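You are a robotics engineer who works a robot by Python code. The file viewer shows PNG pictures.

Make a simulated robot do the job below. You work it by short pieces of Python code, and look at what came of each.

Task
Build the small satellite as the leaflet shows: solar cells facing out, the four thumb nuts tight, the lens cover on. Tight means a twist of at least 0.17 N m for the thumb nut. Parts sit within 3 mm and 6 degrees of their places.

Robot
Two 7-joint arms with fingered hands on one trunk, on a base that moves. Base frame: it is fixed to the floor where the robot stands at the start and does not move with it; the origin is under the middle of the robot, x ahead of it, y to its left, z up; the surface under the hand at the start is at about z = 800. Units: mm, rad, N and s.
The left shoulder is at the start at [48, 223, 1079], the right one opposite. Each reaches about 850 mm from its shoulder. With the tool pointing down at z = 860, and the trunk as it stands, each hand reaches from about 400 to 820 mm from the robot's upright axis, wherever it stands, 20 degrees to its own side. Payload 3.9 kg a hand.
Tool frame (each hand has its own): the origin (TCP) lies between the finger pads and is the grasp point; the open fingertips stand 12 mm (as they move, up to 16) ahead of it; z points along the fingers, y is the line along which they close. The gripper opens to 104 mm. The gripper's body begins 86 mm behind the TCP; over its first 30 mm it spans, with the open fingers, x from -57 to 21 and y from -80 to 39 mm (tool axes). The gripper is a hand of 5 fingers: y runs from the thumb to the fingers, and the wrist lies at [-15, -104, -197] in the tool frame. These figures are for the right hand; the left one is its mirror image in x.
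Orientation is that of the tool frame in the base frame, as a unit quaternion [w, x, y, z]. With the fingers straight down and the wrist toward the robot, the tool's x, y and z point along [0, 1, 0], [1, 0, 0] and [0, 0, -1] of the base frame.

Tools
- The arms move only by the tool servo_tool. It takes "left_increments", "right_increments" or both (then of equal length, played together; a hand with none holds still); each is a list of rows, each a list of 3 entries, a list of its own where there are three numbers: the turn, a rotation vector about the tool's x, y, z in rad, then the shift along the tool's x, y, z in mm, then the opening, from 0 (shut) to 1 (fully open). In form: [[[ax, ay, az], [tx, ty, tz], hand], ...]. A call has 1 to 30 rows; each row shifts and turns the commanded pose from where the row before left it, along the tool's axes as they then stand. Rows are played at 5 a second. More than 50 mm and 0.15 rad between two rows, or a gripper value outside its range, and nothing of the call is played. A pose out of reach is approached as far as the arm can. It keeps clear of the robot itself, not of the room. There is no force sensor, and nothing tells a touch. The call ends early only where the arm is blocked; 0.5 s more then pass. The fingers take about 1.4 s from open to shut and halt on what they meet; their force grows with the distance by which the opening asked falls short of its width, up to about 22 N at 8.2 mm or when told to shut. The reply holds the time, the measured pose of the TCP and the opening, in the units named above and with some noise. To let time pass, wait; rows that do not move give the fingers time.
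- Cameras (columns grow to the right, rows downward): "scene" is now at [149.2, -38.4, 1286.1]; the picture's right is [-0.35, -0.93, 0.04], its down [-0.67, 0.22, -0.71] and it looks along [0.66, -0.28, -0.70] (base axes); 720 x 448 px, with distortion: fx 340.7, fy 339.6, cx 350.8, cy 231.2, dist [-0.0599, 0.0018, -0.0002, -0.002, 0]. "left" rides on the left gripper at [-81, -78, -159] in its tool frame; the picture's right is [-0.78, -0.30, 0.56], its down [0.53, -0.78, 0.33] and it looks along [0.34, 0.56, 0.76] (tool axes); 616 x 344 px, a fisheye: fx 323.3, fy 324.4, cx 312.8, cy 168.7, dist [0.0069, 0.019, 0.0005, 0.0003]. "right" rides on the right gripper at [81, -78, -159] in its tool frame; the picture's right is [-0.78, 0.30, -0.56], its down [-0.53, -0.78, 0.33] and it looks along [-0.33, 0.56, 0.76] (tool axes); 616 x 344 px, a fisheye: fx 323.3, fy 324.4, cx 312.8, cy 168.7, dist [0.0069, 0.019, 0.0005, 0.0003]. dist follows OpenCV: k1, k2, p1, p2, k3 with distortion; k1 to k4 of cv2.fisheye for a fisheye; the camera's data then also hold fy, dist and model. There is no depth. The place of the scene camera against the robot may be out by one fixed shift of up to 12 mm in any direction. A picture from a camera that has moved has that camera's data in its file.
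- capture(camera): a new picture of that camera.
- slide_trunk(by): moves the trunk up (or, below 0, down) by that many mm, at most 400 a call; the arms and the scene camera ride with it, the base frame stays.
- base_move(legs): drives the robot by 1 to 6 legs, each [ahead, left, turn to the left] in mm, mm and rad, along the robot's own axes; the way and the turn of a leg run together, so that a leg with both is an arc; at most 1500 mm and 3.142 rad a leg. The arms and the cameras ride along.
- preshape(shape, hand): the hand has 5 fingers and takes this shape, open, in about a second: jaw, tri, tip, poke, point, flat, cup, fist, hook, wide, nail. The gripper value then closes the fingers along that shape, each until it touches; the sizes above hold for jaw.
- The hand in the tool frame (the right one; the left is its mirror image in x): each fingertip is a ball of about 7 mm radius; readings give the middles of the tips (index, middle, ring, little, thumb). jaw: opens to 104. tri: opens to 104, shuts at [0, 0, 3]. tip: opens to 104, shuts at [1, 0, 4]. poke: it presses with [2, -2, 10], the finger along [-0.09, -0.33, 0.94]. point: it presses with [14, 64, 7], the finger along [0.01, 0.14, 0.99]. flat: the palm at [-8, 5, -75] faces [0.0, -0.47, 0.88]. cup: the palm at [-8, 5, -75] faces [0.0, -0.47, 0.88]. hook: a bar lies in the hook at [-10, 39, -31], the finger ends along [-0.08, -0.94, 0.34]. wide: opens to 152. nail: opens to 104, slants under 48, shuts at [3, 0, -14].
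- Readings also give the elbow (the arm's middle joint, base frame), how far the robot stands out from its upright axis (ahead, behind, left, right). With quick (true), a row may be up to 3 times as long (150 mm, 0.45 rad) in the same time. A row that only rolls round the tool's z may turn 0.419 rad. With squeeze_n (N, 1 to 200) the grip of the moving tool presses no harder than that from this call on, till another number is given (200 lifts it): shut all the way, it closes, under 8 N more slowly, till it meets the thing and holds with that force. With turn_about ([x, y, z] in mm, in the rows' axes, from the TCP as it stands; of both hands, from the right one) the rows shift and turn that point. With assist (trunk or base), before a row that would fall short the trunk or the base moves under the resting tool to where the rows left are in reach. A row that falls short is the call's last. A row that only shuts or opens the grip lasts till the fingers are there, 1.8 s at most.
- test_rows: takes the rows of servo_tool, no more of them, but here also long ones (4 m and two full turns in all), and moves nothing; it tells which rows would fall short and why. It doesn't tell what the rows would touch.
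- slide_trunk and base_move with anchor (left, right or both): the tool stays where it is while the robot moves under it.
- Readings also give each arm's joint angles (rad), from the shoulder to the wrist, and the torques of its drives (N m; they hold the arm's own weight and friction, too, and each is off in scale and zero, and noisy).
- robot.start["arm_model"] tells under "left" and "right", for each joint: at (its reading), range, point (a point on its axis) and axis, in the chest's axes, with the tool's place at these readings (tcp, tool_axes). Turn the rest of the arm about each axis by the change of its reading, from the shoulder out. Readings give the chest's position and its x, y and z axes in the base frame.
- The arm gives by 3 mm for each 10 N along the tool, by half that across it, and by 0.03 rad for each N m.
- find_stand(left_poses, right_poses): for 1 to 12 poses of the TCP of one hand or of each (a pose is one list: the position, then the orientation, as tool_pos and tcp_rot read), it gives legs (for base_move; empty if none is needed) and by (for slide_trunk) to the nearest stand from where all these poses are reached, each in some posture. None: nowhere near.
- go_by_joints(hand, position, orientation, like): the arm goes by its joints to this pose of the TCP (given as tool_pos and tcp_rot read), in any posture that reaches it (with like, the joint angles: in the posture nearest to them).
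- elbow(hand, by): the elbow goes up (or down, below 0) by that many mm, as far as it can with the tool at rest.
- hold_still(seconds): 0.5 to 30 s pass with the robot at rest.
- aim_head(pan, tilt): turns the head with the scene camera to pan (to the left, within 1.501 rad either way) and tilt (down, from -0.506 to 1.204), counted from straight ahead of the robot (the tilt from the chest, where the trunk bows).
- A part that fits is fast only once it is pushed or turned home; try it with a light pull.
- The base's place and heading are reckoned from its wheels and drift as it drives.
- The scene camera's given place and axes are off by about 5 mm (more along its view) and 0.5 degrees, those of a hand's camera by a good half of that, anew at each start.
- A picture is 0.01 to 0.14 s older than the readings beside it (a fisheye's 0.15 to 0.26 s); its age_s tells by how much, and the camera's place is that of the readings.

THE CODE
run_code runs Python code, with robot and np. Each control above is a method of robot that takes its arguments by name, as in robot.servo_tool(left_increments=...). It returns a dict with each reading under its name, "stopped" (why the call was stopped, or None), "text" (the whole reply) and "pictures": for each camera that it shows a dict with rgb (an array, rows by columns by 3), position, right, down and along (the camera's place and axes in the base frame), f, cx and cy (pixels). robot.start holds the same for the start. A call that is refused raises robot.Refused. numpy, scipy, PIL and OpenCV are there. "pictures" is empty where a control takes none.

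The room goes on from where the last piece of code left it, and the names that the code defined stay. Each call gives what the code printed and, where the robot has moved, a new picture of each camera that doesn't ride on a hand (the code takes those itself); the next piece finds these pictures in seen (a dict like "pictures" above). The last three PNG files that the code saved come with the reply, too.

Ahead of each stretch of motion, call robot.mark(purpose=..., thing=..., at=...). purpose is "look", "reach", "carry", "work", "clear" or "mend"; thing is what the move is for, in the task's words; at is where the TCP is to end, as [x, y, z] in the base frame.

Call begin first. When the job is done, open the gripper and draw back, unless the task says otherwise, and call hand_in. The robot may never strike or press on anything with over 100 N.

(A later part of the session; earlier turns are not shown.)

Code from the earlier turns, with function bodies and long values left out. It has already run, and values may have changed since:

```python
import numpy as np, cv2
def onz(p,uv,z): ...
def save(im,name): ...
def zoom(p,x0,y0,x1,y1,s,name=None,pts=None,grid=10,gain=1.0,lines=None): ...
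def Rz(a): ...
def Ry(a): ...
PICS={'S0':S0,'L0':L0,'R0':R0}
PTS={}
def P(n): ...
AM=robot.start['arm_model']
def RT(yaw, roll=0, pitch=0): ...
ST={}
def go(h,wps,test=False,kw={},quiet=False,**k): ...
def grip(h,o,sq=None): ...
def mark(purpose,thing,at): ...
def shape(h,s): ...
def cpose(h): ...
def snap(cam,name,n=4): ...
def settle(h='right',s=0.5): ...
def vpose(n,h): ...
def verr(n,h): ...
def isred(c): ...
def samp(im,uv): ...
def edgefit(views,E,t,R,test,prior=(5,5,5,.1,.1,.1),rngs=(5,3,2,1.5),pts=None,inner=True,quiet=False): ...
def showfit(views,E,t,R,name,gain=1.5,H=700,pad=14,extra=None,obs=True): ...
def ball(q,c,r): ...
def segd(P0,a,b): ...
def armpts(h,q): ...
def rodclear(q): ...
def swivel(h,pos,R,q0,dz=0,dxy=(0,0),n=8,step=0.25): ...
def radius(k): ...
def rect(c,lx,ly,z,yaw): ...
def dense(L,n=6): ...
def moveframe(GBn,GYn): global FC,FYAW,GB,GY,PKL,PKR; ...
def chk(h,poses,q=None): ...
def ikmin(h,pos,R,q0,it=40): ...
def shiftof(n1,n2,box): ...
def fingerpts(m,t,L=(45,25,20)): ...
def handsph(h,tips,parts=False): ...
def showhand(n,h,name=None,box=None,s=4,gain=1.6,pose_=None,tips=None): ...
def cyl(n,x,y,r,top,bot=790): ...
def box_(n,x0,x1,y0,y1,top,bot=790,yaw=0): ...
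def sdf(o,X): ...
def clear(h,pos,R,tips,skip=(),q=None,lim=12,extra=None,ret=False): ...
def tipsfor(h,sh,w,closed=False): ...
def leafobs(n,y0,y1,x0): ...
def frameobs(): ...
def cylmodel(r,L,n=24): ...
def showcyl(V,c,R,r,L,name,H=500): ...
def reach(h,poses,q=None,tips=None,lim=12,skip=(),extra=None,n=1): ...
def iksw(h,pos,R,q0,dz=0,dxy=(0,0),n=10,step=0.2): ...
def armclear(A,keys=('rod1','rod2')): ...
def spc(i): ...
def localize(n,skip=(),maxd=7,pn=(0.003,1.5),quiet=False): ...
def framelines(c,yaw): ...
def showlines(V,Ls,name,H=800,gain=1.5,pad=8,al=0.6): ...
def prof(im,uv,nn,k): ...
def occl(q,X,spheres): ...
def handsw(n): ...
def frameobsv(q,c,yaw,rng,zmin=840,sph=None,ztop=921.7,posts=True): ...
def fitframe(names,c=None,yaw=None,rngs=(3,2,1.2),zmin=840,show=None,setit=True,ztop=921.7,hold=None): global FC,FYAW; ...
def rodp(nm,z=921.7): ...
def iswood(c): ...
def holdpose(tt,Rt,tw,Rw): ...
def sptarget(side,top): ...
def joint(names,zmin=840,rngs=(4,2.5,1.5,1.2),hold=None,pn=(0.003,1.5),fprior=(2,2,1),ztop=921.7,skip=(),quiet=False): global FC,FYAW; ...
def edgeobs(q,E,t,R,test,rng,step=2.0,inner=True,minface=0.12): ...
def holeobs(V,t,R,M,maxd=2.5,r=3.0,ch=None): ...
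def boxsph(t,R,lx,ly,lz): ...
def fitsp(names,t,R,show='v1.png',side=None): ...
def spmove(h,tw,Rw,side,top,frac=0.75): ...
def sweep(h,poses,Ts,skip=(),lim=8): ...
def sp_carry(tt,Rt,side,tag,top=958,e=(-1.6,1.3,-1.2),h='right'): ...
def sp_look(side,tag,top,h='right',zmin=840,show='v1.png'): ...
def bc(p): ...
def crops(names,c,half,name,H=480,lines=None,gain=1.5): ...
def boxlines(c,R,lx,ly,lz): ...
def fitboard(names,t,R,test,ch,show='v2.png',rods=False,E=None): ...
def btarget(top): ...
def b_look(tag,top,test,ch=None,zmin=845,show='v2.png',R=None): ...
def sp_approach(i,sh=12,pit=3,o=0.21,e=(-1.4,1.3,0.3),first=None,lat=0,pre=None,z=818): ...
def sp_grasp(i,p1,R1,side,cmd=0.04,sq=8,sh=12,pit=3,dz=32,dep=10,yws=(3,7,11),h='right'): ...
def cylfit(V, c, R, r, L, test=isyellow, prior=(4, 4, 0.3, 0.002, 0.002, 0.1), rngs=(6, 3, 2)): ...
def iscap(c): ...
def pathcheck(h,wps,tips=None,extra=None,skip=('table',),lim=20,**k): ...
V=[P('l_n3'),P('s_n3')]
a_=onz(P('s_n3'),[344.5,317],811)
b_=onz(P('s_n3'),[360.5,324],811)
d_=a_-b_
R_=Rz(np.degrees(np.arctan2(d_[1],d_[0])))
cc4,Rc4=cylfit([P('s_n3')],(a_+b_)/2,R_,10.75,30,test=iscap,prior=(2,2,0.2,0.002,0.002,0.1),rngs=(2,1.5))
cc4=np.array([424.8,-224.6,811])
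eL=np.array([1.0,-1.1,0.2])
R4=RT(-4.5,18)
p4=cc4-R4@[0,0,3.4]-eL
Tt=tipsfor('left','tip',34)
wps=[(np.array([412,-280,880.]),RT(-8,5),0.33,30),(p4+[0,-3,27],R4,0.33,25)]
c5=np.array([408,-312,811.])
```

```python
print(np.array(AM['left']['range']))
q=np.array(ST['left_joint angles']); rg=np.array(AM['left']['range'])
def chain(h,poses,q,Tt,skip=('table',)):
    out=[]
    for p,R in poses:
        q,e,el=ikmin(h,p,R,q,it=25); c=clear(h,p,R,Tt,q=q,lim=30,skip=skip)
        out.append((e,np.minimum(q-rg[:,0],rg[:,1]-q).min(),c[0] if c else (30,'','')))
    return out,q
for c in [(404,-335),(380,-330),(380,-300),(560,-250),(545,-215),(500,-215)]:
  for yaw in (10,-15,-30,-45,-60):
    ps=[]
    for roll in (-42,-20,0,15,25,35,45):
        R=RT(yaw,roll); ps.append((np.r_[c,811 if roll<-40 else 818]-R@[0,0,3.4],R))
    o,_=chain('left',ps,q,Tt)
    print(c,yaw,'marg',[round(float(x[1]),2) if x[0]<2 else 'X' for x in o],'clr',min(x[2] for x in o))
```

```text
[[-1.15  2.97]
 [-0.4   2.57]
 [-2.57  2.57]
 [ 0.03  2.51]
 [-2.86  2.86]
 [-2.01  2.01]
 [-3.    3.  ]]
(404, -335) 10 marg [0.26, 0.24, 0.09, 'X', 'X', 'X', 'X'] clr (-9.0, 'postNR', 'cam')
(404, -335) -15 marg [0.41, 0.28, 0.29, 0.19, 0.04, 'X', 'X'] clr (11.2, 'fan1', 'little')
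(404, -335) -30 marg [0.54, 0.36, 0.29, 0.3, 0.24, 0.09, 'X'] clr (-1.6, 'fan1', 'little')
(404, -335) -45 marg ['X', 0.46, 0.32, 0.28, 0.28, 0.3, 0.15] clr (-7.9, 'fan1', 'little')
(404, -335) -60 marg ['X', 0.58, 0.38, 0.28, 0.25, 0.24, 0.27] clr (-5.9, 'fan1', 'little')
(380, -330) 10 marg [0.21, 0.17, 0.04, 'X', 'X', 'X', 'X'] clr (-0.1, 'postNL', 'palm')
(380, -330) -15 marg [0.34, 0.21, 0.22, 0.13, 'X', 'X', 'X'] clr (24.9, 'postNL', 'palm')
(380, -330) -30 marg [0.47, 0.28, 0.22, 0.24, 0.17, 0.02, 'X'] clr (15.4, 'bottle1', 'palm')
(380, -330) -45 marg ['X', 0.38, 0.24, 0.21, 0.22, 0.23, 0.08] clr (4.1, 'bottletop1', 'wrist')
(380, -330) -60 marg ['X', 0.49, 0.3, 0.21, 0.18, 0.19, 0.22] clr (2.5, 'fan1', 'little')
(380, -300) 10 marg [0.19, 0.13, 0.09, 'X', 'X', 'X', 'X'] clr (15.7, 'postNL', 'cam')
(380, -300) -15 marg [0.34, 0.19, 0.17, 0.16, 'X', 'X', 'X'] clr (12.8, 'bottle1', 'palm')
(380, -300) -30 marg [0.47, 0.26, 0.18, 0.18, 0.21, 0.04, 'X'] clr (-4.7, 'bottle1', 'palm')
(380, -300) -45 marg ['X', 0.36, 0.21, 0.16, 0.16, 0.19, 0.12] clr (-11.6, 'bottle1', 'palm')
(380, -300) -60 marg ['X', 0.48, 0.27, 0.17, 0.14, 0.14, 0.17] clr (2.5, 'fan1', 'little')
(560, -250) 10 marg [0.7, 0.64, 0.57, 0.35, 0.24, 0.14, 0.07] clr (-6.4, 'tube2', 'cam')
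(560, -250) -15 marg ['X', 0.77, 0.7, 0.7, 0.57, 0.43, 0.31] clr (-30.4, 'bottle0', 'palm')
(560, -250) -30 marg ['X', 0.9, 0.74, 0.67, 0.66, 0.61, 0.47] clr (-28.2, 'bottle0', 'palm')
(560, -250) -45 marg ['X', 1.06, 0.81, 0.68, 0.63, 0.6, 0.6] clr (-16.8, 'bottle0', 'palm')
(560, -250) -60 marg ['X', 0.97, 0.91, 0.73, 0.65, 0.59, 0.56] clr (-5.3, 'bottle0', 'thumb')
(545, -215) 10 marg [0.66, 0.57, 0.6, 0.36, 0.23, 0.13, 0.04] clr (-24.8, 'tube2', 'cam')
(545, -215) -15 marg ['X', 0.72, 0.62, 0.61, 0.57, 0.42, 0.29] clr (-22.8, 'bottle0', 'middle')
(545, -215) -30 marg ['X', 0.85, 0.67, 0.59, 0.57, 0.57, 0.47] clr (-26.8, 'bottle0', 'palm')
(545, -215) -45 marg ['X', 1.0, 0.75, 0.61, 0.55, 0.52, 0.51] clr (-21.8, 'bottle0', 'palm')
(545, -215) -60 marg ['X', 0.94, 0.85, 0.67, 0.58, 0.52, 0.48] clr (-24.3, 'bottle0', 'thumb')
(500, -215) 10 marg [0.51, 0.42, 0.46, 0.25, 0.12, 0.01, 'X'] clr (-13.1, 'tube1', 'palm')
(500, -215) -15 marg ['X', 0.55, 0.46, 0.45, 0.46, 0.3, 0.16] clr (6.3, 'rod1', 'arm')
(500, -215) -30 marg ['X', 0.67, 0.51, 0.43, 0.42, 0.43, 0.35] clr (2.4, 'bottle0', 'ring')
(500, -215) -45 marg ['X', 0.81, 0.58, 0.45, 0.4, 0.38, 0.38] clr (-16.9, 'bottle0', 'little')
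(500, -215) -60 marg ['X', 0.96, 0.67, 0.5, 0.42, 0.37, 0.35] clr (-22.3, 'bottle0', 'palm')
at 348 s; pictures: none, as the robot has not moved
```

```python
Tt2=tipsfor('left','tip',30)
res=[]
for x in range(390,640,15):
  for y in range(-345,-20,15):
    for yaw in range(-75,31,10):
        m=99;w=None
        for roll,z in ((-42,811),(34,818),(0,820)):
            R=RT(yaw,roll); c=clear('left',np.array([x,y,z])-R@[0,0,3.4],R,Tt2,skip=('table',),lim=30)
            if c and c[0][0]<m: m=c[0][0]; w=c[0]
            if m<9: break
        if m>=9: res.append((m,x,y,yaw,w))
res.sort(key=lambda r:-r[0]); print(len(res))
for r in res[:60]: print(r)
```

```text
31
(27.9, 390, -315, -5, (27.9, 'bottle1', 'palm'))
(26.4, 390, -330, -5, (26.4, 'bottle2', 'index'))
(25.6, 390, -315, 5, (25.6, 'postNL', 'cam'))
(24.4, 390, -330, -15, (24.4, 'fan1', 'little'))
(24.2, 390, -345, -15, (24.2, 'fan1', 'little'))
(23.1, 390, -330, 5, (23.1, 'bottle2', 'index'))
(19.1, 390, -345, -5, (19.1, 'postNL', 'palm'))
(18.6, 390, -315, -15, (18.6, 'bottle1', 'palm'))
(16.4, 390, -300, 5, (16.4, 'bottle1', 'little'))
(15.9, 390, -315, 15, (15.9, 'rodNL', 'cam'))
(15.8, 405, -315, -5, (15.8, 'fan1', 'index'))
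(14.7, 390, -345, 5, (14.7, 'postNL', 'palm'))
(14.4, 390, -300, -5, (14.4, 'bottle1', 'palm'))
(13.8, 390, -345, -25, (13.8, 'fan1', 'little'))
(13.8, 390, -330, -25, (13.8, 'fan1', 'little'))
(12.8, 495, -210, -25, (12.8, 'rod1', 'wrist'))
(12.7, 525, -120, -25, (12.7, 'bottle0', 'index'))
(12.3, 405, -315, 5, (12.3, 'bottle2', 'index'))
(12.3, 495, -225, -25, (12.3, 'bottle0', 'little'))
(12.3, 495, -210, -15, (12.3, 'rod1', 'wrist'))
(11.7, 510, -195, -5, (11.7, 'rod1', 'wrist'))
(11.6, 405, -330, -5, (11.6, 'bottle2', 'index'))
(11.4, 405, -345, -5, (11.4, 'bottle2', 'index'))
(10.4, 525, -120, -35, (10.4, 'bottle1', 'thumb'))
(10.3, 405, -345, -15, (10.3, 'fan1', 'little'))
(10.3, 405, -330, -15, (10.3, 'fan1', 'little'))
(10.1, 540, -75, -55, (10.1, 'bluecap', 'ring'))
(9.5, 405, -315, -15, (9.5, 'bottle1', 'palm'))
(9.3, 525, -105, -25, (9.3, 'bottletop3', 'wrist'))
(9.2, 480, -225, -25, (9.2, 'bottle1', 'thumb'))
(9.0, 390, -330, 15, (9.0, 'postNR', 'cam'))
at 348 s; pictures: none, as the robot has not moved
```

```python
mark('mend','yellow cap that slipped',p4)
go('left',wps,w=0.145)
settle('left')
snap('left','l_n4'); snap('scene','s_n4')
for n in ('l_n4','s_n4'): localize(n)
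eL=verr('l_n4','left')
V=[P('l_n4'),P('s_n4')]
save(cv2.resize(PICS['l_n4']['rgb'],None,fx=2,fy=2,interpolation=cv2.INTER_CUBIC).astype(float)*1.3,'v2.png')
cc5,Rc5=cylfit(V[:1],cc4,Rz(85.5),10.75,30,test=iscap,prior=(4,4,0.2,0.002,0.002,0.1))
showcyl(V,cc5,Rc5,10.75,30,'v1.png')
```

```text
left t 351.1 pos [ 424.59 -228.54  840.5 ] ypr [-4.19 17.66  0.08] w 32.6 meas-cmd [ 0.87 -0.99 -0.53] [-0.34  0.1   0.33] stopped None q [1.052, 0.653, -1.595, 2.262, 0.328, -1.801, 1.353]
left t 351.6 pos [ 424.89 -228.54  840.5 ] ypr [-4.19 17.66  0.08] w 32.6 meas-cmd [ 1.17 -0.99 -0.53] [-0.34  0.1   0.33] stopped None q [1.052, 0.653, -1.595, 2.262, 0.328, -1.799, 1.353]
l_n4 loc 1 med 0.01 [ 0.45 -0.16  0.4   0.01  0.72  0.27] bad set()
s_n4 loc 11 med 0.07 [ 0.07 -0.71 -0.52  0.17 -0.19 -0.38] bad set()
vision [ 424.59 -226.83  839.54] [-4.25 17.7   0.03] vis-cmd [ 0.87  0.72 -1.49] [-0.29  0.05  0.26]
cyl [ 426.35 -226.08  811.03] axis [0.12 0.99 0.  ] n [104] med 0.25
at 352 s; pictures: scene, v2.png, v1.png
```

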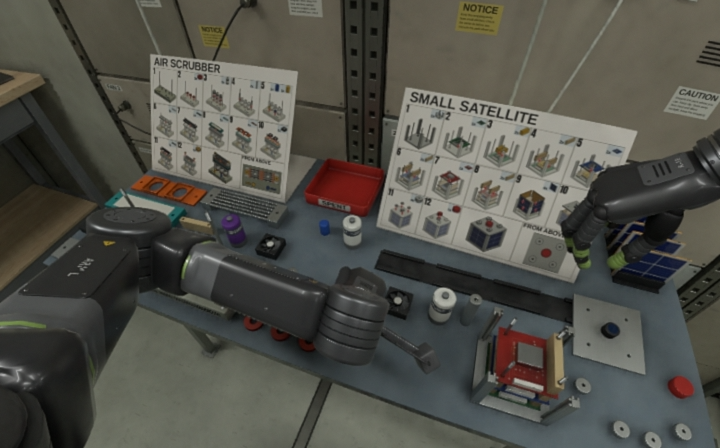

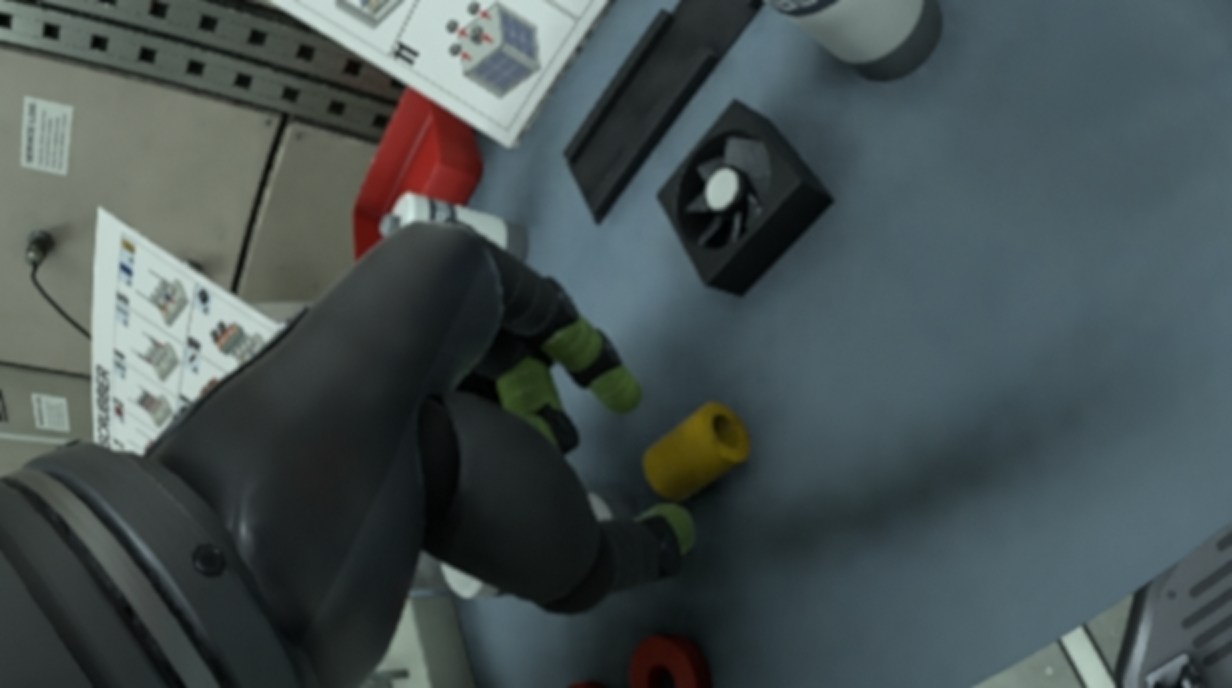

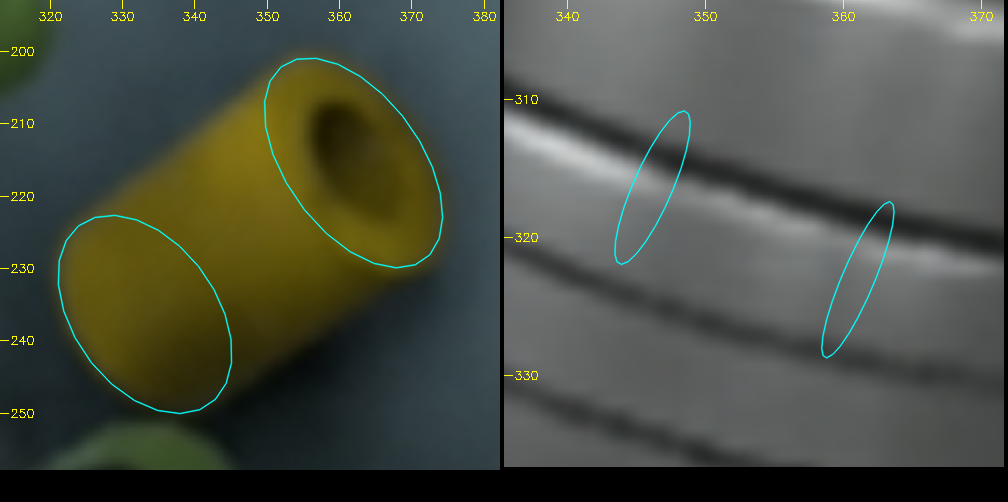

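```python
eL=np.array([1.2,0.0,-0.7])
R4=RT(-6.5,18); p4=np.r_[cc5[:2],810.5]-R4@[0,0,3.4]-eL
R5=RT(-22,16); c5=np.array([393,-335,810.5]); p5=c5-R5@[0,0,3.4]-eL
go('left',[(p4,R4,0.29,14)])
wps=[(p4+[-2,-8,2],R4,None,15),(p5+[2,8,2],R5,None,34),(p5,R5,None,15)]
pathcheck('left',wps,tips=tipsfor('left','tip',21),lim=25)
mark('mend','yellow cap to the free area',p5)
grip('left',0.15,1.5)
if ST['left_grip_width']<23.5:
    go('left',wps,blend=6)
    w_=ST['left_grip_width']
    grip('left',0.32,200)
    snap('left','l_n5'); snap('scene','s_n5')
    save(cv2.resize(PICS['l_n5']['rgb'],None,fx=2,fy=2,interpolation=cv2.INTER_CUBIC).astype(float)*1.3,'v2.png')
```

```text
left t 352.6 pos [ 425.59 -227.94  813.  ] ypr [-6.19 17.67  0.22] w 30.0 meas-cmd [ 0.56 -0.82 -1.43] [-0.3   0.25  0.38] stopped None q [1.033, 0.658, -1.651, 2.215, 0.276, -1.717, 1.353]
6 rows; margin 0.25 err 0.0 end elbow [ 341.  -35. 1011.] q [ 1.03  0.39 -1.71  2.19  0.25 -1.74  1.28] {'fan1': (10.6, 'index', [418.0, -251.0, 816.0]), 'bottle1': (22.7, 'little', [424.0, -231.0, 816.0])}
left t 353.7 pos [ 425.79 -228.24  813.5 ] ypr [-6.18 17.76  0.14] w 19.3 meas-cmd [ 0.76 -1.12 -0.93] [-0.23  0.16  0.37] stopped None q [1.033, 0.658, -1.651, 2.215, 0.274, -1.717, 1.353]
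[[-0.2, 15.6, 3.4], [9.6, -3.9, -48.7], [25.0, -7.3, -56.4], [35.4, -7.9, -64.3], [0.4, -18.7, 2.7]]
left t 355.4 pos [ 392.39 -336.54  814.7 ] ypr [-22.07  15.75  -0.49] w 19.2 meas-cmd [ 0.94 -0.67  0.23] [-0.41 -0.34 -0.2 ] stopped None q [1.028, 0.4, -1.716, 2.19, 0.234, -1.723, 1.283]
left t 356.6 pos [ 392.59 -336.34  814.8 ] ypr [-22.07  15.75  -0.49] w 31.3 meas-cmd [ 1.14 -0.47  0.33] [-0.41 -0.34 -0.2 ] stopped None q [1.028, 0.401, -1.716, 2.19, 0.234, -1.721, 1.283]
[[-0.1, 24.1, 4.1], [8.3, -3.6, -48.2], [25.4, -7.5, -56.0], [36.2, -7.9, -61.7], [0.1, -23.6, 2.6]]
at 357 s; pictures: scene, v2.png
```

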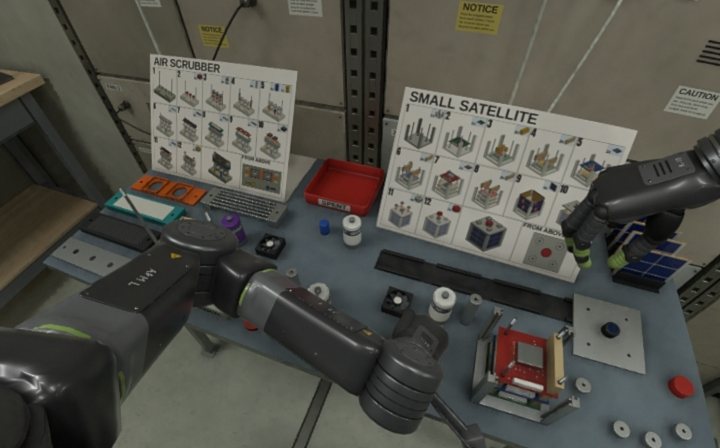

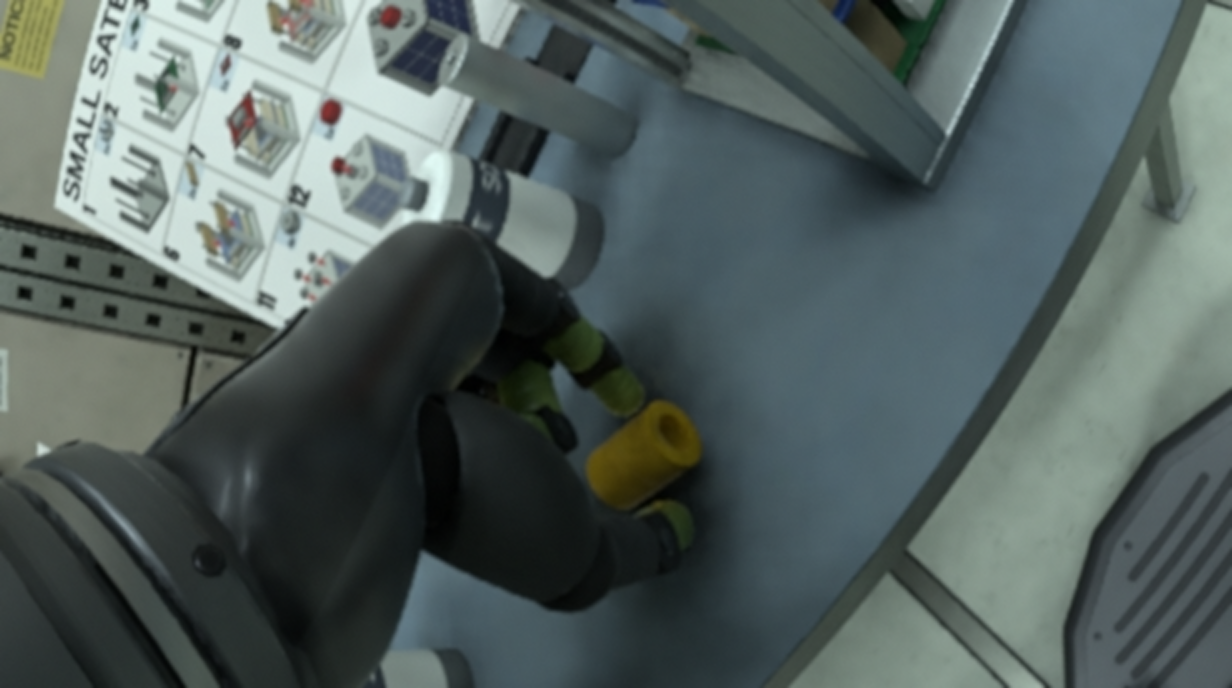

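```python
for n in ('l_n5','s_n5'): localize(n)
eL=verr('l_n5','left')
cc6,Rc6=cylfit([P('l_n5')],c5+[0,0,0.5],Rz(68),10.75,30,test=iscap,prior=(4,4,4,0.002,0.002,0.1))
showcyl([P('l_n5')],cc6,Rc6,10.75,30,'v1.png')
pv,Rv=vpose('l_n5','left'); print('in tool',Rv.T@(cc6-pv),Rv.T@Rc6[:,0])
```

```text
l_n5 no features
s_n5 loc 12 med 0.08 [-0.08 -0.21 -0.7   0.5  -0.07 -0.25] bad set()
vision [ 392.48 -336.55  814.13] [-21.99  15.86  -0.38] vis-cmd [ 1.03 -0.68 -0.33] [-0.26 -0.29 -0.09]
cyl [ 391.19 -336.35  811.18] axis [ 0.4   0.91 -0.  ] n [110] med 0.26
in tool [-1.09 -1.29  2.76] [0.96 0.03 0.27]
at 357 s; pictures: v1.png
```

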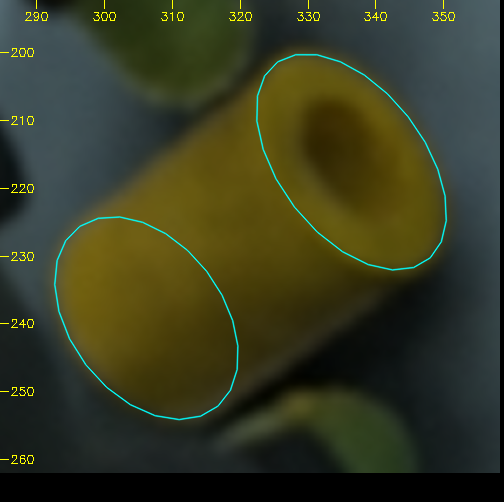

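```python
ax6=Rc6[:,0]; tipc=np.array([0,0,3.4]); eL=np.array([1.2,-0.8,-0.3])
g6=np.r_[(cc6+ax6*2.5)[:2],811.0]
def tp(c,R): return np.array(c,float)-R@tipc-eL
w_lean=[(tp(g6+[0,0,dz],RT(-23,r_)),RT(-23,r_),0.32,20) for r_,dz in ((0,1.5),(-15,1.5),(-30,1),(-44,0))]
Tt=tipsfor('left','tip',31)
pathcheck('left',w_lean,tips=Tt,lim=25,skip=(),w=0.145,blend=0)
L_=17.5
def rightwps(r0=-44,r1=40,y0=-23,y1=-42):
    W=[]
    for f in np.linspace(0,1,7)[1:]:
        ph=np.radians((r1-r0)*f); R=RT(y0+(y1-y0)*f,r0+(r1-r0)*f)
        z=800+L_*np.sin(ph)+10.9*np.cos(ph)+(2.5 if f<1 else 0.3)
        W.append((tp(np.r_[g6[:2]+np.array([4,8])*f,z],R),R,None,20))
    return W
w_right=rightwps()
pathcheck('left',w_lean+w_right,tips=Tt,lim=25,skip=(),w=0.145,blend=0)
go('left',w_lean+w_right,test=True,w=0.145,blend=0)
```

```text
9 rows; margin 0.26 err 0.0 end elbow [ 242.  111. 1044.] q [ 0.9   0.94 -1.58  2.06  0.71 -0.33  1.25] {'table': (3.7, 'indextip', [391.0, -335.0, 815.0]), 'fan1': (13.3, 'little', [392.0, -331.0, 814.0]), 'bottle1': (17.8, 'palm', [392.0, -331.0, 814.0])}
20 rows; margin 0.16 err 0.0 end elbow [ 367.  -71. 1033.] q [ 1.15  0.27 -1.98  2.2   0.08 -1.85  1.02] {'table': (3.7, 'indextip', [391.0, -335.0, 815.0]), 'fan1': (15.9, 'little', [392.0, -331.0, 814.0]), 'bottle1': (22.6, 'palm', [392.0, -331.0, 814.0])}
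20 every row is in reach
left fingertips at the last pose, as now bent (base frame): [[415.0, -341.0, 818.0], [376.0, -342.0, 863.0], [379.0, -334.0, 880.0], [381.0, -330.0, 892.0], [379.0, -309.0, 819.0]]
at 357 s; pictures: scene
```

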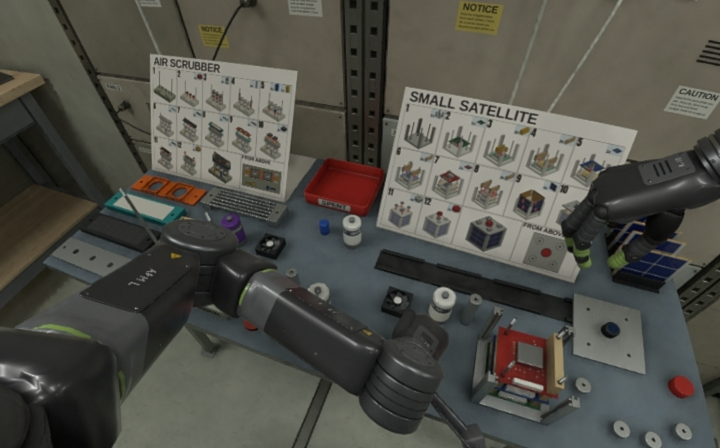

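```python
mark('mend','yellow cap, grip for standing it up',w_lean[-1][0])
go('left',w_lean,w=0.145,blend=0)
snap('left','l_n6'); snap('scene','s_n6')
for n in ('l_n6','s_n6'): localize(n)
e_=verr('l_n6','left')
V=[P('l_n6'),P('s_n6')]
cc7,Rc7=cylfit(V,cc6,Rc6,10.75,30,test=iscap,prior=(4,4,2,0.002,0.002,0.1))
showcyl(V,cc7,Rc7,10.75,30,'v1.png')
pv,Rv=vpose('l_n6','left'); print('in tool',Rv.T@(cc7-pv),Rv.T@Rc7[:,0],'tips',[pv+Rv@np.array(ST['left_fingertips'][i]) for i in (0,4)])
```

```text
left t 359.4 pos [ 392.59 -331.24  814.9 ] ypr [-22.94 -44.07   0.04] w 32.6 meas-cmd [ 0.67 -0.15  1.15] [-0.05  0.05  0.03] stopped None q [0.904, 0.935, -1.595, 2.046, 0.696, -0.312, 1.26]
l_n6 loc 1 med 0.14 [-0.07 -0.66  0.92  1.02  0.54  0.46] bad set()
s_n6 loc 12 med 0.10 [-0.38 -0.68 -0.13  0.07 -0.05 -0.44] bad set()
vision [ 392.55 -331.66  813.2 ] [-22.96 -44.11  -0.01] vis-cmd [ 0.63 -0.57 -0.55] [-0.1   0.04  0.04]
cyl [ 391.95 -335.18  810.83] axis [0.4  0.92 0.  ] n [120, 84] med 0.34
in tool [-0.84  0.82  4.12] [ 0.72  0.01 -0.7 ] tips [array([ 413.6 , -343.75,  810.33]), array([ 369.05, -324.06,  811.11])]
at 359 s; pictures: scene, v1.png
```

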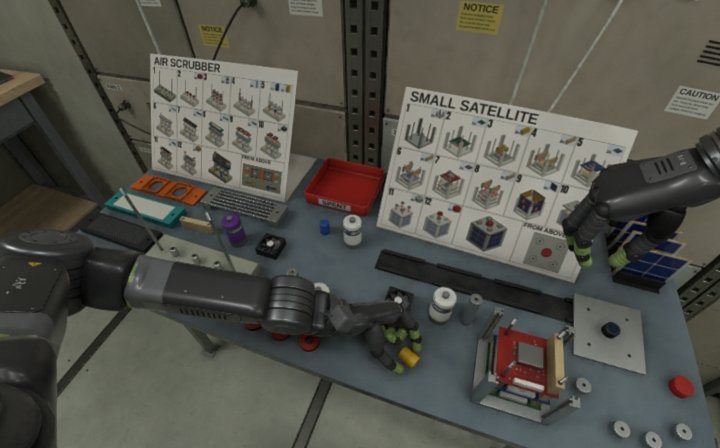

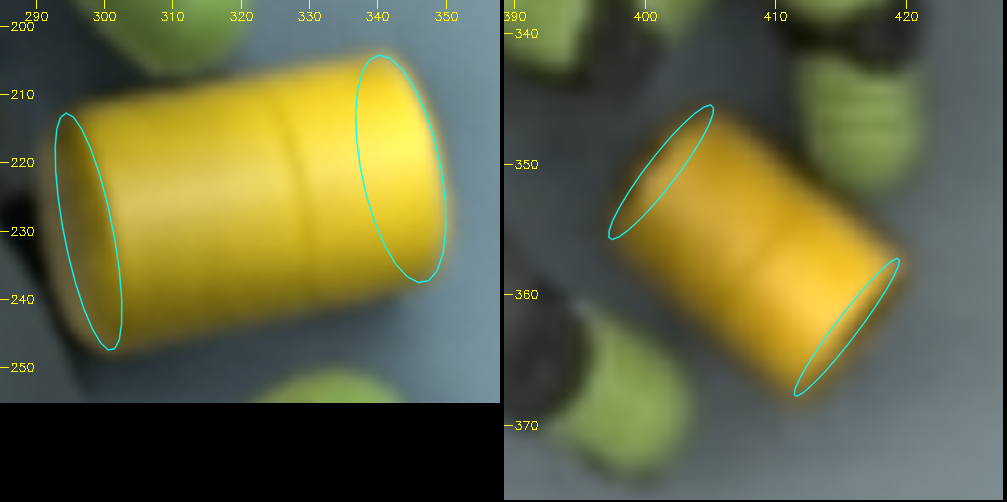

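```python
L_=16.3
w_right=rightwps(r1=42,y1=-44)
pathcheck('left',w_right,tips=tipsfor('left','tip',21),lim=25,skip=(),w=0.148,blend=0)
mark('mend','yellow cap, stand it up',w_right[-1][0])
grip('left',0.15,1.2)
if ST['left_grip_width']<23.5:
    go('left',w_right,w=0.148,blend=0)
    if ST['left_grip_width']>17.5: grip('left',0.34,200)
    snap('left','l_n7'); snap('scene','s_n7')
    save(cv2.resize(PICS['l_n7']['rgb'],None,fx=2,fy=2,interpolation=cv2.INTER_CUBIC).astype(float)*1.3,'v2.png')
```

```text
13 rows; margin 0.16 err 0.0 end elbow [ 368.  -73. 1035.] q [ 1.16  0.27 -2.01  2.2   0.05 -1.85  1.  ] {'table': (5.2, 'indextip', [392.0, -331.0, 815.0]), 'fan1': (15.2, 'little', [392.0, -331.0, 815.0]), 'bottle1': (20.8, 'palm', [392.0, -331.0, 815.0])}
left t 360.5 pos [ 392.39 -331.54  814.9 ] ypr [-22.85 -43.96   0.01] w 21.8 meas-cmd [ 0.47 -0.45  1.15] [ 0.04 -0.01  0.14] stopped None q [0.902, 0.934, -1.593, 2.047, 0.695, -0.314, 1.262]
[[0.5, 16.1, 3.9], [7.9, -4.1, -49.1], [25.6, -7.0, -57.2], [36.7, -9.1, -63.0], [0.0, -18.3, 2.6]]
left t 364.1 pos [ 394.79 -326.84  820.1 ] ypr [-43.84  41.83  -0.13] w 20.9 meas-cmd [ 1.38  0.06 -0.05] [-0.19  0.05  0.07] stopped None q [1.134, 0.283, -1.998, 2.19, 0.023, -1.836, 0.984]
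left t 365.3 pos [ 394.29 -327.04  819.8 ] ypr [-43.84  41.83  -0.13] w 34.8 meas-cmd [ 0.88 -0.14 -0.35] [-0.19  0.05  0.07] stopped None q [1.134, 0.283, -2.0, 2.19, 0.021, -1.836, 0.986]
[[-1.4, 22.6, 4.3], [8.3, -3.8, -47.3], [24.8, -6.8, -55.6], [36.5, -8.8, -62.2], [0.3, -25.7, 2.9]]
at 365 s; pictures: scene, v2.png
```

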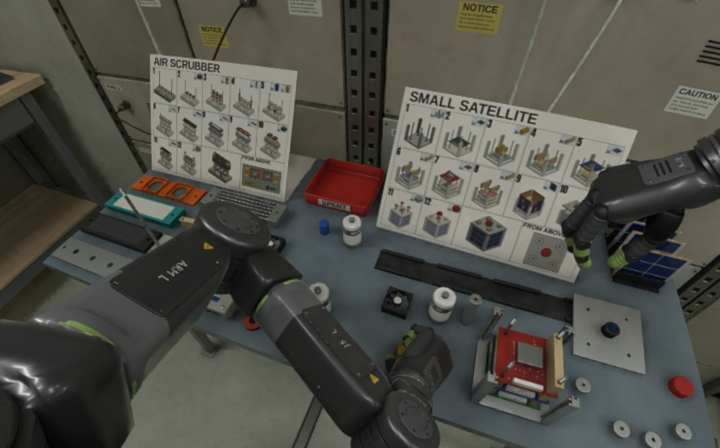

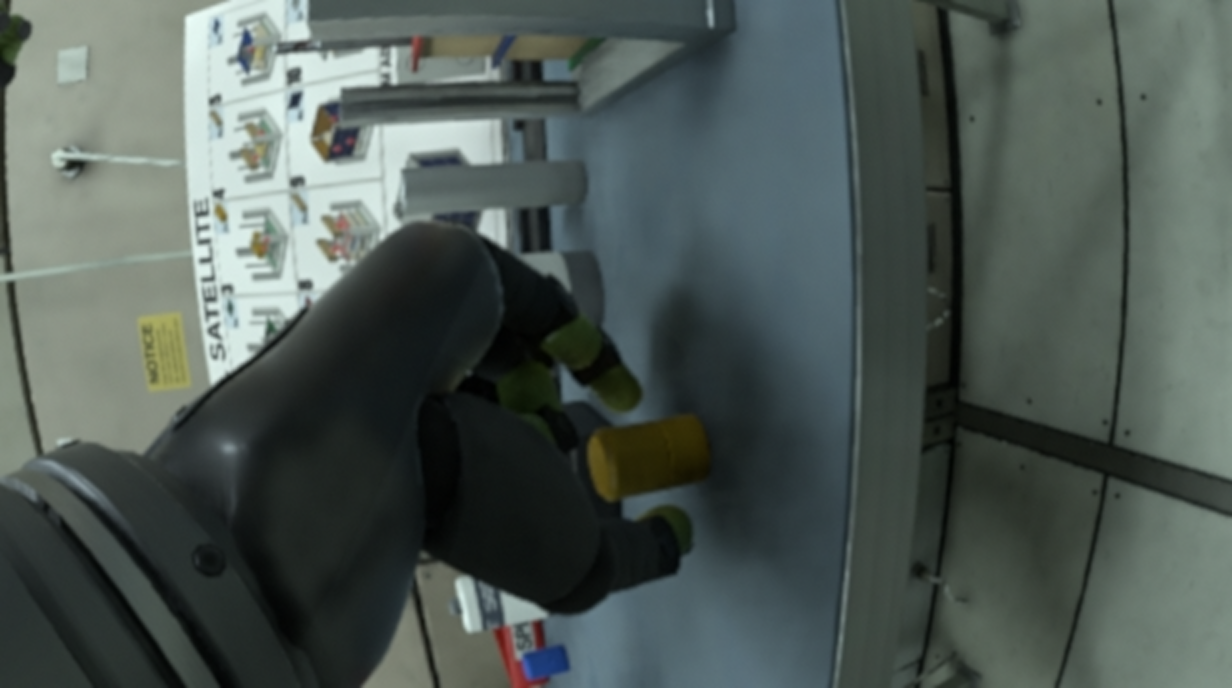

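```python
for n in ('l_n7','s_n7'): localize(n)
e_=verr('l_n7','left')
Rup=Ry(-90)
cc8,Rc8=cylfit([P('l_n7')],np.r_[g6[:2]+[4,8],815.2],Rup,10.75,30.5,test=iscap,prior=(5,5,3,0.002,0.002,0.002))
showcyl([P('l_n7')],cc8,Rc8,10.75,30.5,'v1.png')
Tr=tipsfor('left','tri',30); q=np.array(ST['left_joint angles'])
for yaw in (-15,0,15,30):
  for roll,pit in ((0,0),(10,0),(20,0),(10,8),(20,8)):
    R=RT(yaw,roll,pit); p=np.array([616,-35,818.])-R@tipc
    S_=[(int(el[2]),round(float(m),2),min([c[0] for c in clear('left',p,R,Tr,q=qq,lim=60) if c[2] in('arm','wrist')]+[60])) for qq,m,el,A in iksw('left',p,R,q)]
    print(yaw,roll,pit,clear('left',p,R,Tr,lim=22,skip=('table',)),[s_ for s_ in S_ if 1030<s_[0]<1160][::2])
```

```text
l_n7 no features
s_n7 loc 11 med 0.13 [ 0.27 -0.35  0.27 -0.12 -0.22  0.21] bad set()
vision [ 393.91 -326.8   819.85] [-43.85  41.85  -0.09] vis-cmd [ 0.5  0.1 -0.3] [-0.15  0.05  0.09]
cyl [ 392.63 -325.26  815.74] axis [-0.  0.  1.] n [117] med 0.48
-15 0 0 [] [(1044, 1.02, -9.6), (1079, 1.02, 0.3), (1111, 1.02, 9.0), (1142, 0.73, 17.3)]
-15 10 0 [] [(1035, 0.94, -16.5), (1072, 0.94, -6.9), (1105, 0.94, 2.4), (1138, 0.75, 11.8)]
-15 20 0 [(21.9, 'bluecap', 'index')] [(1043, 0.88, -9.1), (1080, 0.88, -2.0), (1114, 0.88, 7.9), (1149, 0.61, 18.1)]
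-15 10 8 [] [(1031, 0.87, -10.9), (1069, 0.98, 4.1), (1105, 1.03, 17.5), (1140, 0.77, 29.8)]
-15 20 8 [] [(1041, 0.83, -3.3), (1079, 0.92, 7.9), (1117, 0.91, 21.9), (1154, 0.61, 36.7)]
0 0 0 [] [(1049, 0.95, -13.0), (1084, 0.95, -3.3), (1117, 0.95, 6.0), (1150, 0.65, 15.3)]
0 10 0 [] [(1039, 0.91, -10.0), (1077, 0.92, -0.8), (1112, 0.92, 10.3), (1147, 0.66, 22.0)]
0 20 0 [] [(1049, 0.8, 1.7), (1087, 0.87, 9.9), (1125, 0.79, 22.5)]
0 10 8 [] [(1041, 0.79, -4.8), (1079, 0.89, 9.6), (1115, 0.96, 24.3), (1152, 0.66, 39.3)]
0 20 8 [(21.8, 'tray', 'index')] [(1034, 0.66, 0.1), (1073, 0.75, 11.5), (1112, 0.84, 27.2), (1150, 0.63, 45.6)]
15 0 0 [] [(1034, 0.88, -13.5), (1072, 0.92, -3.6), (1107, 0.92, 7.6), (1142, 0.71, 17.8)]
15 10 0 [] [(1047, 0.75, -0.5), (1085, 0.83, 9.5), (1123, 0.84, 23.0)]
15 20 0 [] [(1042, 0.61, 6.3), (1082, 0.67, 16.2), (1121, 0.76, 32.3)]
15 10 8 [(21.0, 'tray', 'index')] [(1034, 0.64, -3.2), (1072, 0.73, 10.3), (1110, 0.84, 27.1), (1148, 0.68, 44.2)]
15 20 8 [(18.3, 'tray', 'index')] [(1032, 0.52, 3.5), (1071, 0.6, 15.2), (1110, 0.69, 33.8), (1149, 0.63, 54.9)]
30 0 0 [(15.9, 'grille', 'middle')] [(1041, 0.72, -4.3), (1079, 0.8, 5.5), (1116, 0.88, 18.6), (1153, 0.6, 31.8)]
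30 10 0 [(18.5, 'grille', 'middle')] [(1041, 0.57, 3.5), (1080, 0.64, 14.9), (1119, 0.73, 30.9), (1158, 0.55, 49.6)]
30 20 0 [(19.0, 'bluecap', 'thumb'), (21.1, 'grille', 'middle')] [(1043, 0.44, 10.8), (1082, 0.52, 22.5), (1122, 0.61, 42.8)]
30 10 8 [(15.9, 'grille', 'middle'), (21.6, 'tray', 'index')] [(1031, 0.51, -0.4), (1069, 0.59, 12.5), (1108, 0.69, 31.1), (1146, 0.69, 50.7)]
30 20 8 [(17.7, 'tray', 'index'), (17.8, 'grille', 'middle'), (19.3, 'bluecap', 'thumbtip')] [(1036, 0.39, 7.9), (1073, 0.47, 20.5), (1111, 0.57, 41.6), (1149, 0.62, 60)]
at 365 s; pictures: v1.png
```

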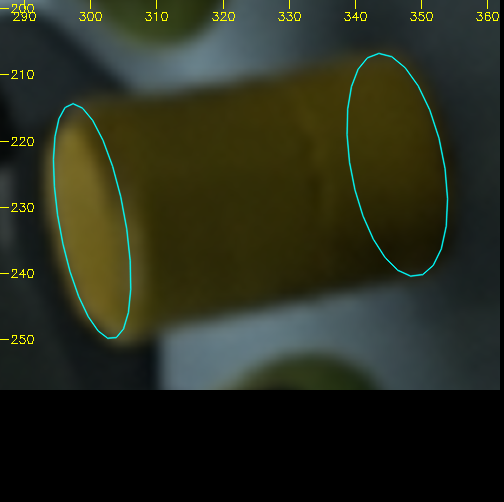

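```python
Tf=tipsfor('left','tri',104); c8=np.r_[cc8[:2],818.]
for yaw in (-30,-44,-60):
    for z,off in ((850,0),(850,-15),(870,0),(890,0)):
        R=RT(yaw,20); p=np.r_[c8[:2],z]+R[:,1]*off
        print(yaw,z,off,clear('left',p,R,Tf,lim=25))
```

```text
-30 850 0 [(10.1, 'bottle2', 'middle'), (24.1, 'bottletop2', 'middle')]
-30 850 -15 [(25.0, 'bottle2', 'middle')]
-30 870 0 [(10.2, 'bottle2', 'middle'), (24.1, 'bottletop2', 'middle')]
-30 890 0 [(12.1, 'bottle2', 'middletip')]
-44 850 0 [(13.1, 'bottle2', 'middletip')]
-44 850 -15 []
-44 870 0 [(13.1, 'bottle2', 'middletip')]
-44 890 0 [(13.3, 'bottle2', 'middletip')]
-60 850 0 [(23.5, 'bottle2', 'middletip')]
-60 850 -15 []
-60 870 0 [(23.5, 'bottle2', 'middletip')]
-60 890 0 [(23.7, 'bottle2', 'middletip')]
at 365 s; pictures: none, as the robot has not moved
```

```python
eL=np.array([0.9,-0.2,-0.4])
R8=RT(-50,20); ph=tp(np.r_[c8[:2],848]-R8[:,1]*5,R8); p8=tp(c8+[0,0,0.5],R8)
p0,R0=cpose('left')
mark('mend','yellow cap, regrip upright',p8)
go('left',[(p0+[0,0,20],RT(-46,34),0.4,20),(ph,R8,0.5,20)],w=0.14,blend=8)
shape('left','tri')
go('left',[(tp(np.r_[c8[:2],842],R8),R8,0.42,20),(p8,R8,0.31,14)],blend=3)
snap('left','l_n8')
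e_=verr('l_n8','left')
cc9,Rc9=cylfit([P('l_n8')],cc8,Rup,10.75,30.5,test=iscap,prior=(5,5,0.5,0.002,0.002,0.002))
pv,Rv=vpose('l_n8','left'); print('in tool',Rv.T@(cc9-pv),[pv+Rv@np.array(ST['left_fingertips'][i])-cc9 for i in (0,1,4)])
zoom(PICS['l_n8'],240,150,400,310,5,'v1.png',gain=2)
```

```text
left t 366.8 pos [ 388.89 -322.74  851.9 ] ypr [-49.69  20.13  -0.28] w 50.7 meas-cmd [ 1.26 -0.77  0.31] [-0.11 -0.27  0.21] stopped None q [1.227, 0.579, -1.817, 2.361, 0.298, -1.398, 0.953]
tri [[-8.3, 57.7, 2.9], [8.2, 52.1, 4.4], [24.8, -6.8, -55.6], [36.5, -8.8, -62.2], [0.1, -58.9, 2.8]] 101.0
left t 370.4 pos [ 390.99 -326.64  822.6 ] ypr [-49.69  20.13  -0.28] w 31.4 meas-cmd [ 0.15 -0.84  0.51] [-0.11 -0.27  0.21] stopped None q [1.18, 0.56, -1.862, 2.288, 0.222, -1.351, 0.969]
vision [ 391.24 -327.68  823.4 ] [-49.64  20.12  -0.21] vis-cmd [ 0.4  -1.87  1.3 ] [-0.07 -0.22  0.29]
cyl [ 394.31 -327.98  815.42] axis [-0.  0.  1.] n [94] med 0.34
in tool [-0.73  2.19  8.23] [array([  7.3 , -20.96,   1.33]), array([ 18.56, -11.  ,   6.52]), array([-18.08,  19.55,   5.17])]
at 370 s; pictures: scene, v1.png
```

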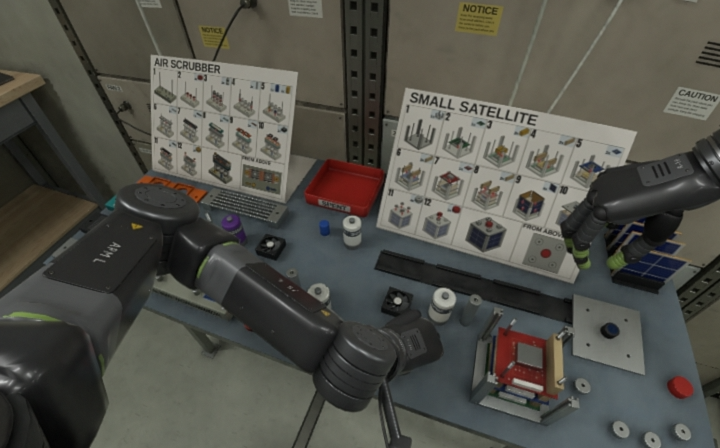

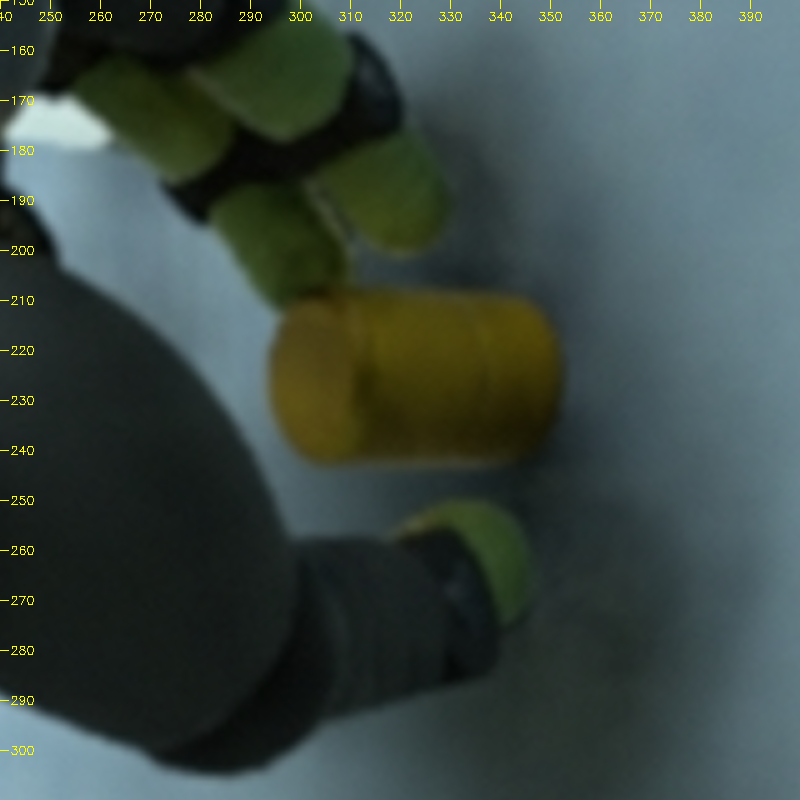

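```python
grip('left',0.1,3)
Rd=RT(20,20); pd=tp([615,-33,819.],Rd)
mark('mend','yellow cap back to its place',pd)
p0,R0=cpose('left')
go('left',[(p0+[0,0,14],R0,None,10)])
print(ST['left_fingertips'])
snap('left','l_n9')
save(np.hstack([zoom(PICS[n],240,150,400,310,4,gain=2) for n in ('l_n8','l_n9')]),'v1.png')
T=handsph('left',ST['left_fingertips']); held_=np.array([[0,1,3,12.5],[-3,1,12,12.5]])
wps=[(p0+[10,15,110],RT(-42,15),None,36),(np.array([500,-215,945.]),RT(-20,15),None,44),(np.array([590,-70,930.]),RT(12,20),None,40),(pd+[0,0,45],Rd,None,26)]
pathcheck('left',wps,tips=T,extra=held_,lim=35,w=0.145)
pathcheck('left',wps+[(pd,Rd,None,14)],tips=T,extra=held_,lim=35,w=0.145)
```

```text
left t 371.5 pos [ 390.99 -326.64  822.5 ] ypr [-49.69  20.13  -0.28] w 16.2 meas-cmd [ 0.15 -0.84  0.41] [-0.11 -0.27  0.21] stopped None q [1.18, 0.56, -1.862, 2.288, 0.222, -1.351, 0.969]
[[-9.3, 12.8, 4.3], [9.2, 13.9, 4.9], [25.0, -7.2, -59.0], [36.2, -8.2, -64.9], [0.4, -18.0, 3.3]]
left t 372.6 pos [ 390.79 -326.34  837.4 ] ypr [-49.55  20.04  -0.26] w 15.2 meas-cmd [-0.05 -0.54  1.31] [-0.17 -0.19  0.36] stopped None q [1.201, 0.562, -1.84, 2.313, 0.26, -1.372, 0.96]
[[-9.3, 12.8, 4.3], [9.2, 12.9, 4.1], [25.4, -6.3, -59.9], [35.6, -6.6, -65.4], [0.4, -18.0, 3.3]]
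15 rows; margin 0.10 err 0.0 end elbow [ 315.   81. 1118.] q [ 1.33  0.81 -1.57  1.59  0.65 -1.44  1.15] {}
18 rows; margin 0.10 err 0.0 end elbow [ 316.   73. 1098.] q [ 1.26  0.77 -1.6   1.52  0.59 -1.36  1.2 ] {'bluecap': (26.7, 'thumb', [614.0, -34.0, 823.0]), 'grille': (26.4, 'middletip', [614.0, -34.0, 823.0]), 'rod1': (24.2, 'arm', [614.0, -34.0, 823.0]), 'tray': (31.2, 'index', [614.0, -34.0, 823.0])}
at 373 s; pictures: scene, v1.png
```

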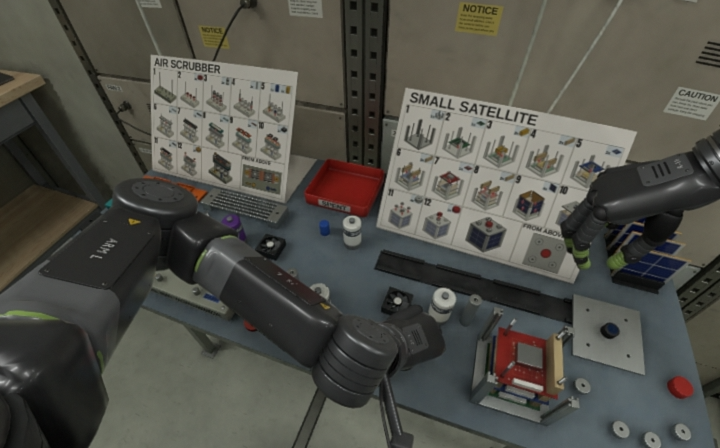

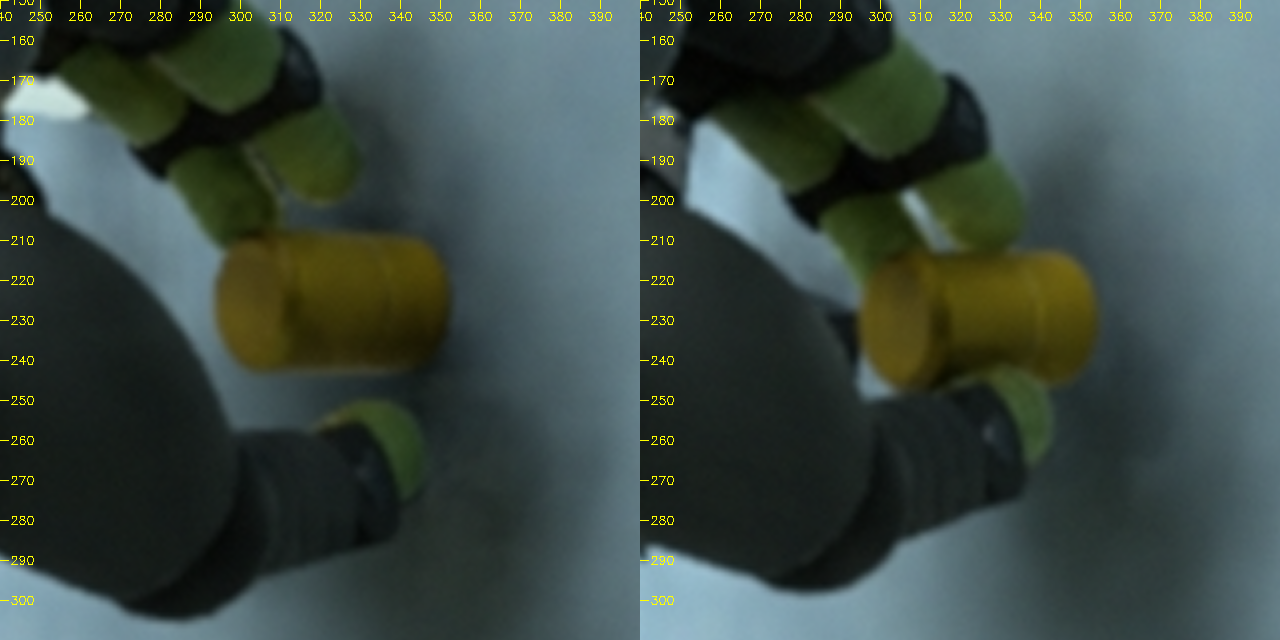

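```python
wps[0]=(p0+[20,25,105],RT(-42,15),None,36)
go('left',wps,w=0.145)
print('elbow',ST['left_elbow'],ST['left_fingertips'])
pd[2]=p0[2]+0.3
d=pathcheck('left',[(pd,Rd,None,14)],tips=T,extra=held_,lim=35)
snap('left','l_o1')
save(np.hstack([zoom(PICS[n],240,150,400,310,4,gain=2) for n in ('l_n9','l_o1')]),'v1.png')
```

```text
left t 376.1 pos [612.88 -32.83 867.6 ] ypr [20.01 19.84 -0.03] w 14.5 meas-cmd [-1.62  1.06  0.01] [-0.14 -0.08  0.  ] stopped None q [1.325, 0.813, -1.566, 1.59, 0.641, -1.424, 1.161]
elbow [312.0, 79.2, 1118.0] [[-9.3, 12.8, 4.3], [9.2, 12.9, 4.1], [25.4, -6.3, -59.9], [35.6, -6.6, -65.4], [0.4, -18.0, 3.3]]
5 rows; margin 0.58 err 0.0 end elbow [ 315.   72. 1098.] q [ 1.26  0.77 -1.59  1.52  0.59 -1.36  1.2 ] {'bluecap': (26.6, 'thumb', [614.0, -34.0, 822.0]), 'grille': (26.3, 'middletip', [614.0, -34.0, 822.0]), 'rod1': (24.0, 'arm', [614.0, -34.0, 822.0]), 'tray': (31.1, 'index', [614.0, -34.0, 822.0])}
at 376 s; pictures: scene, v1.png
```

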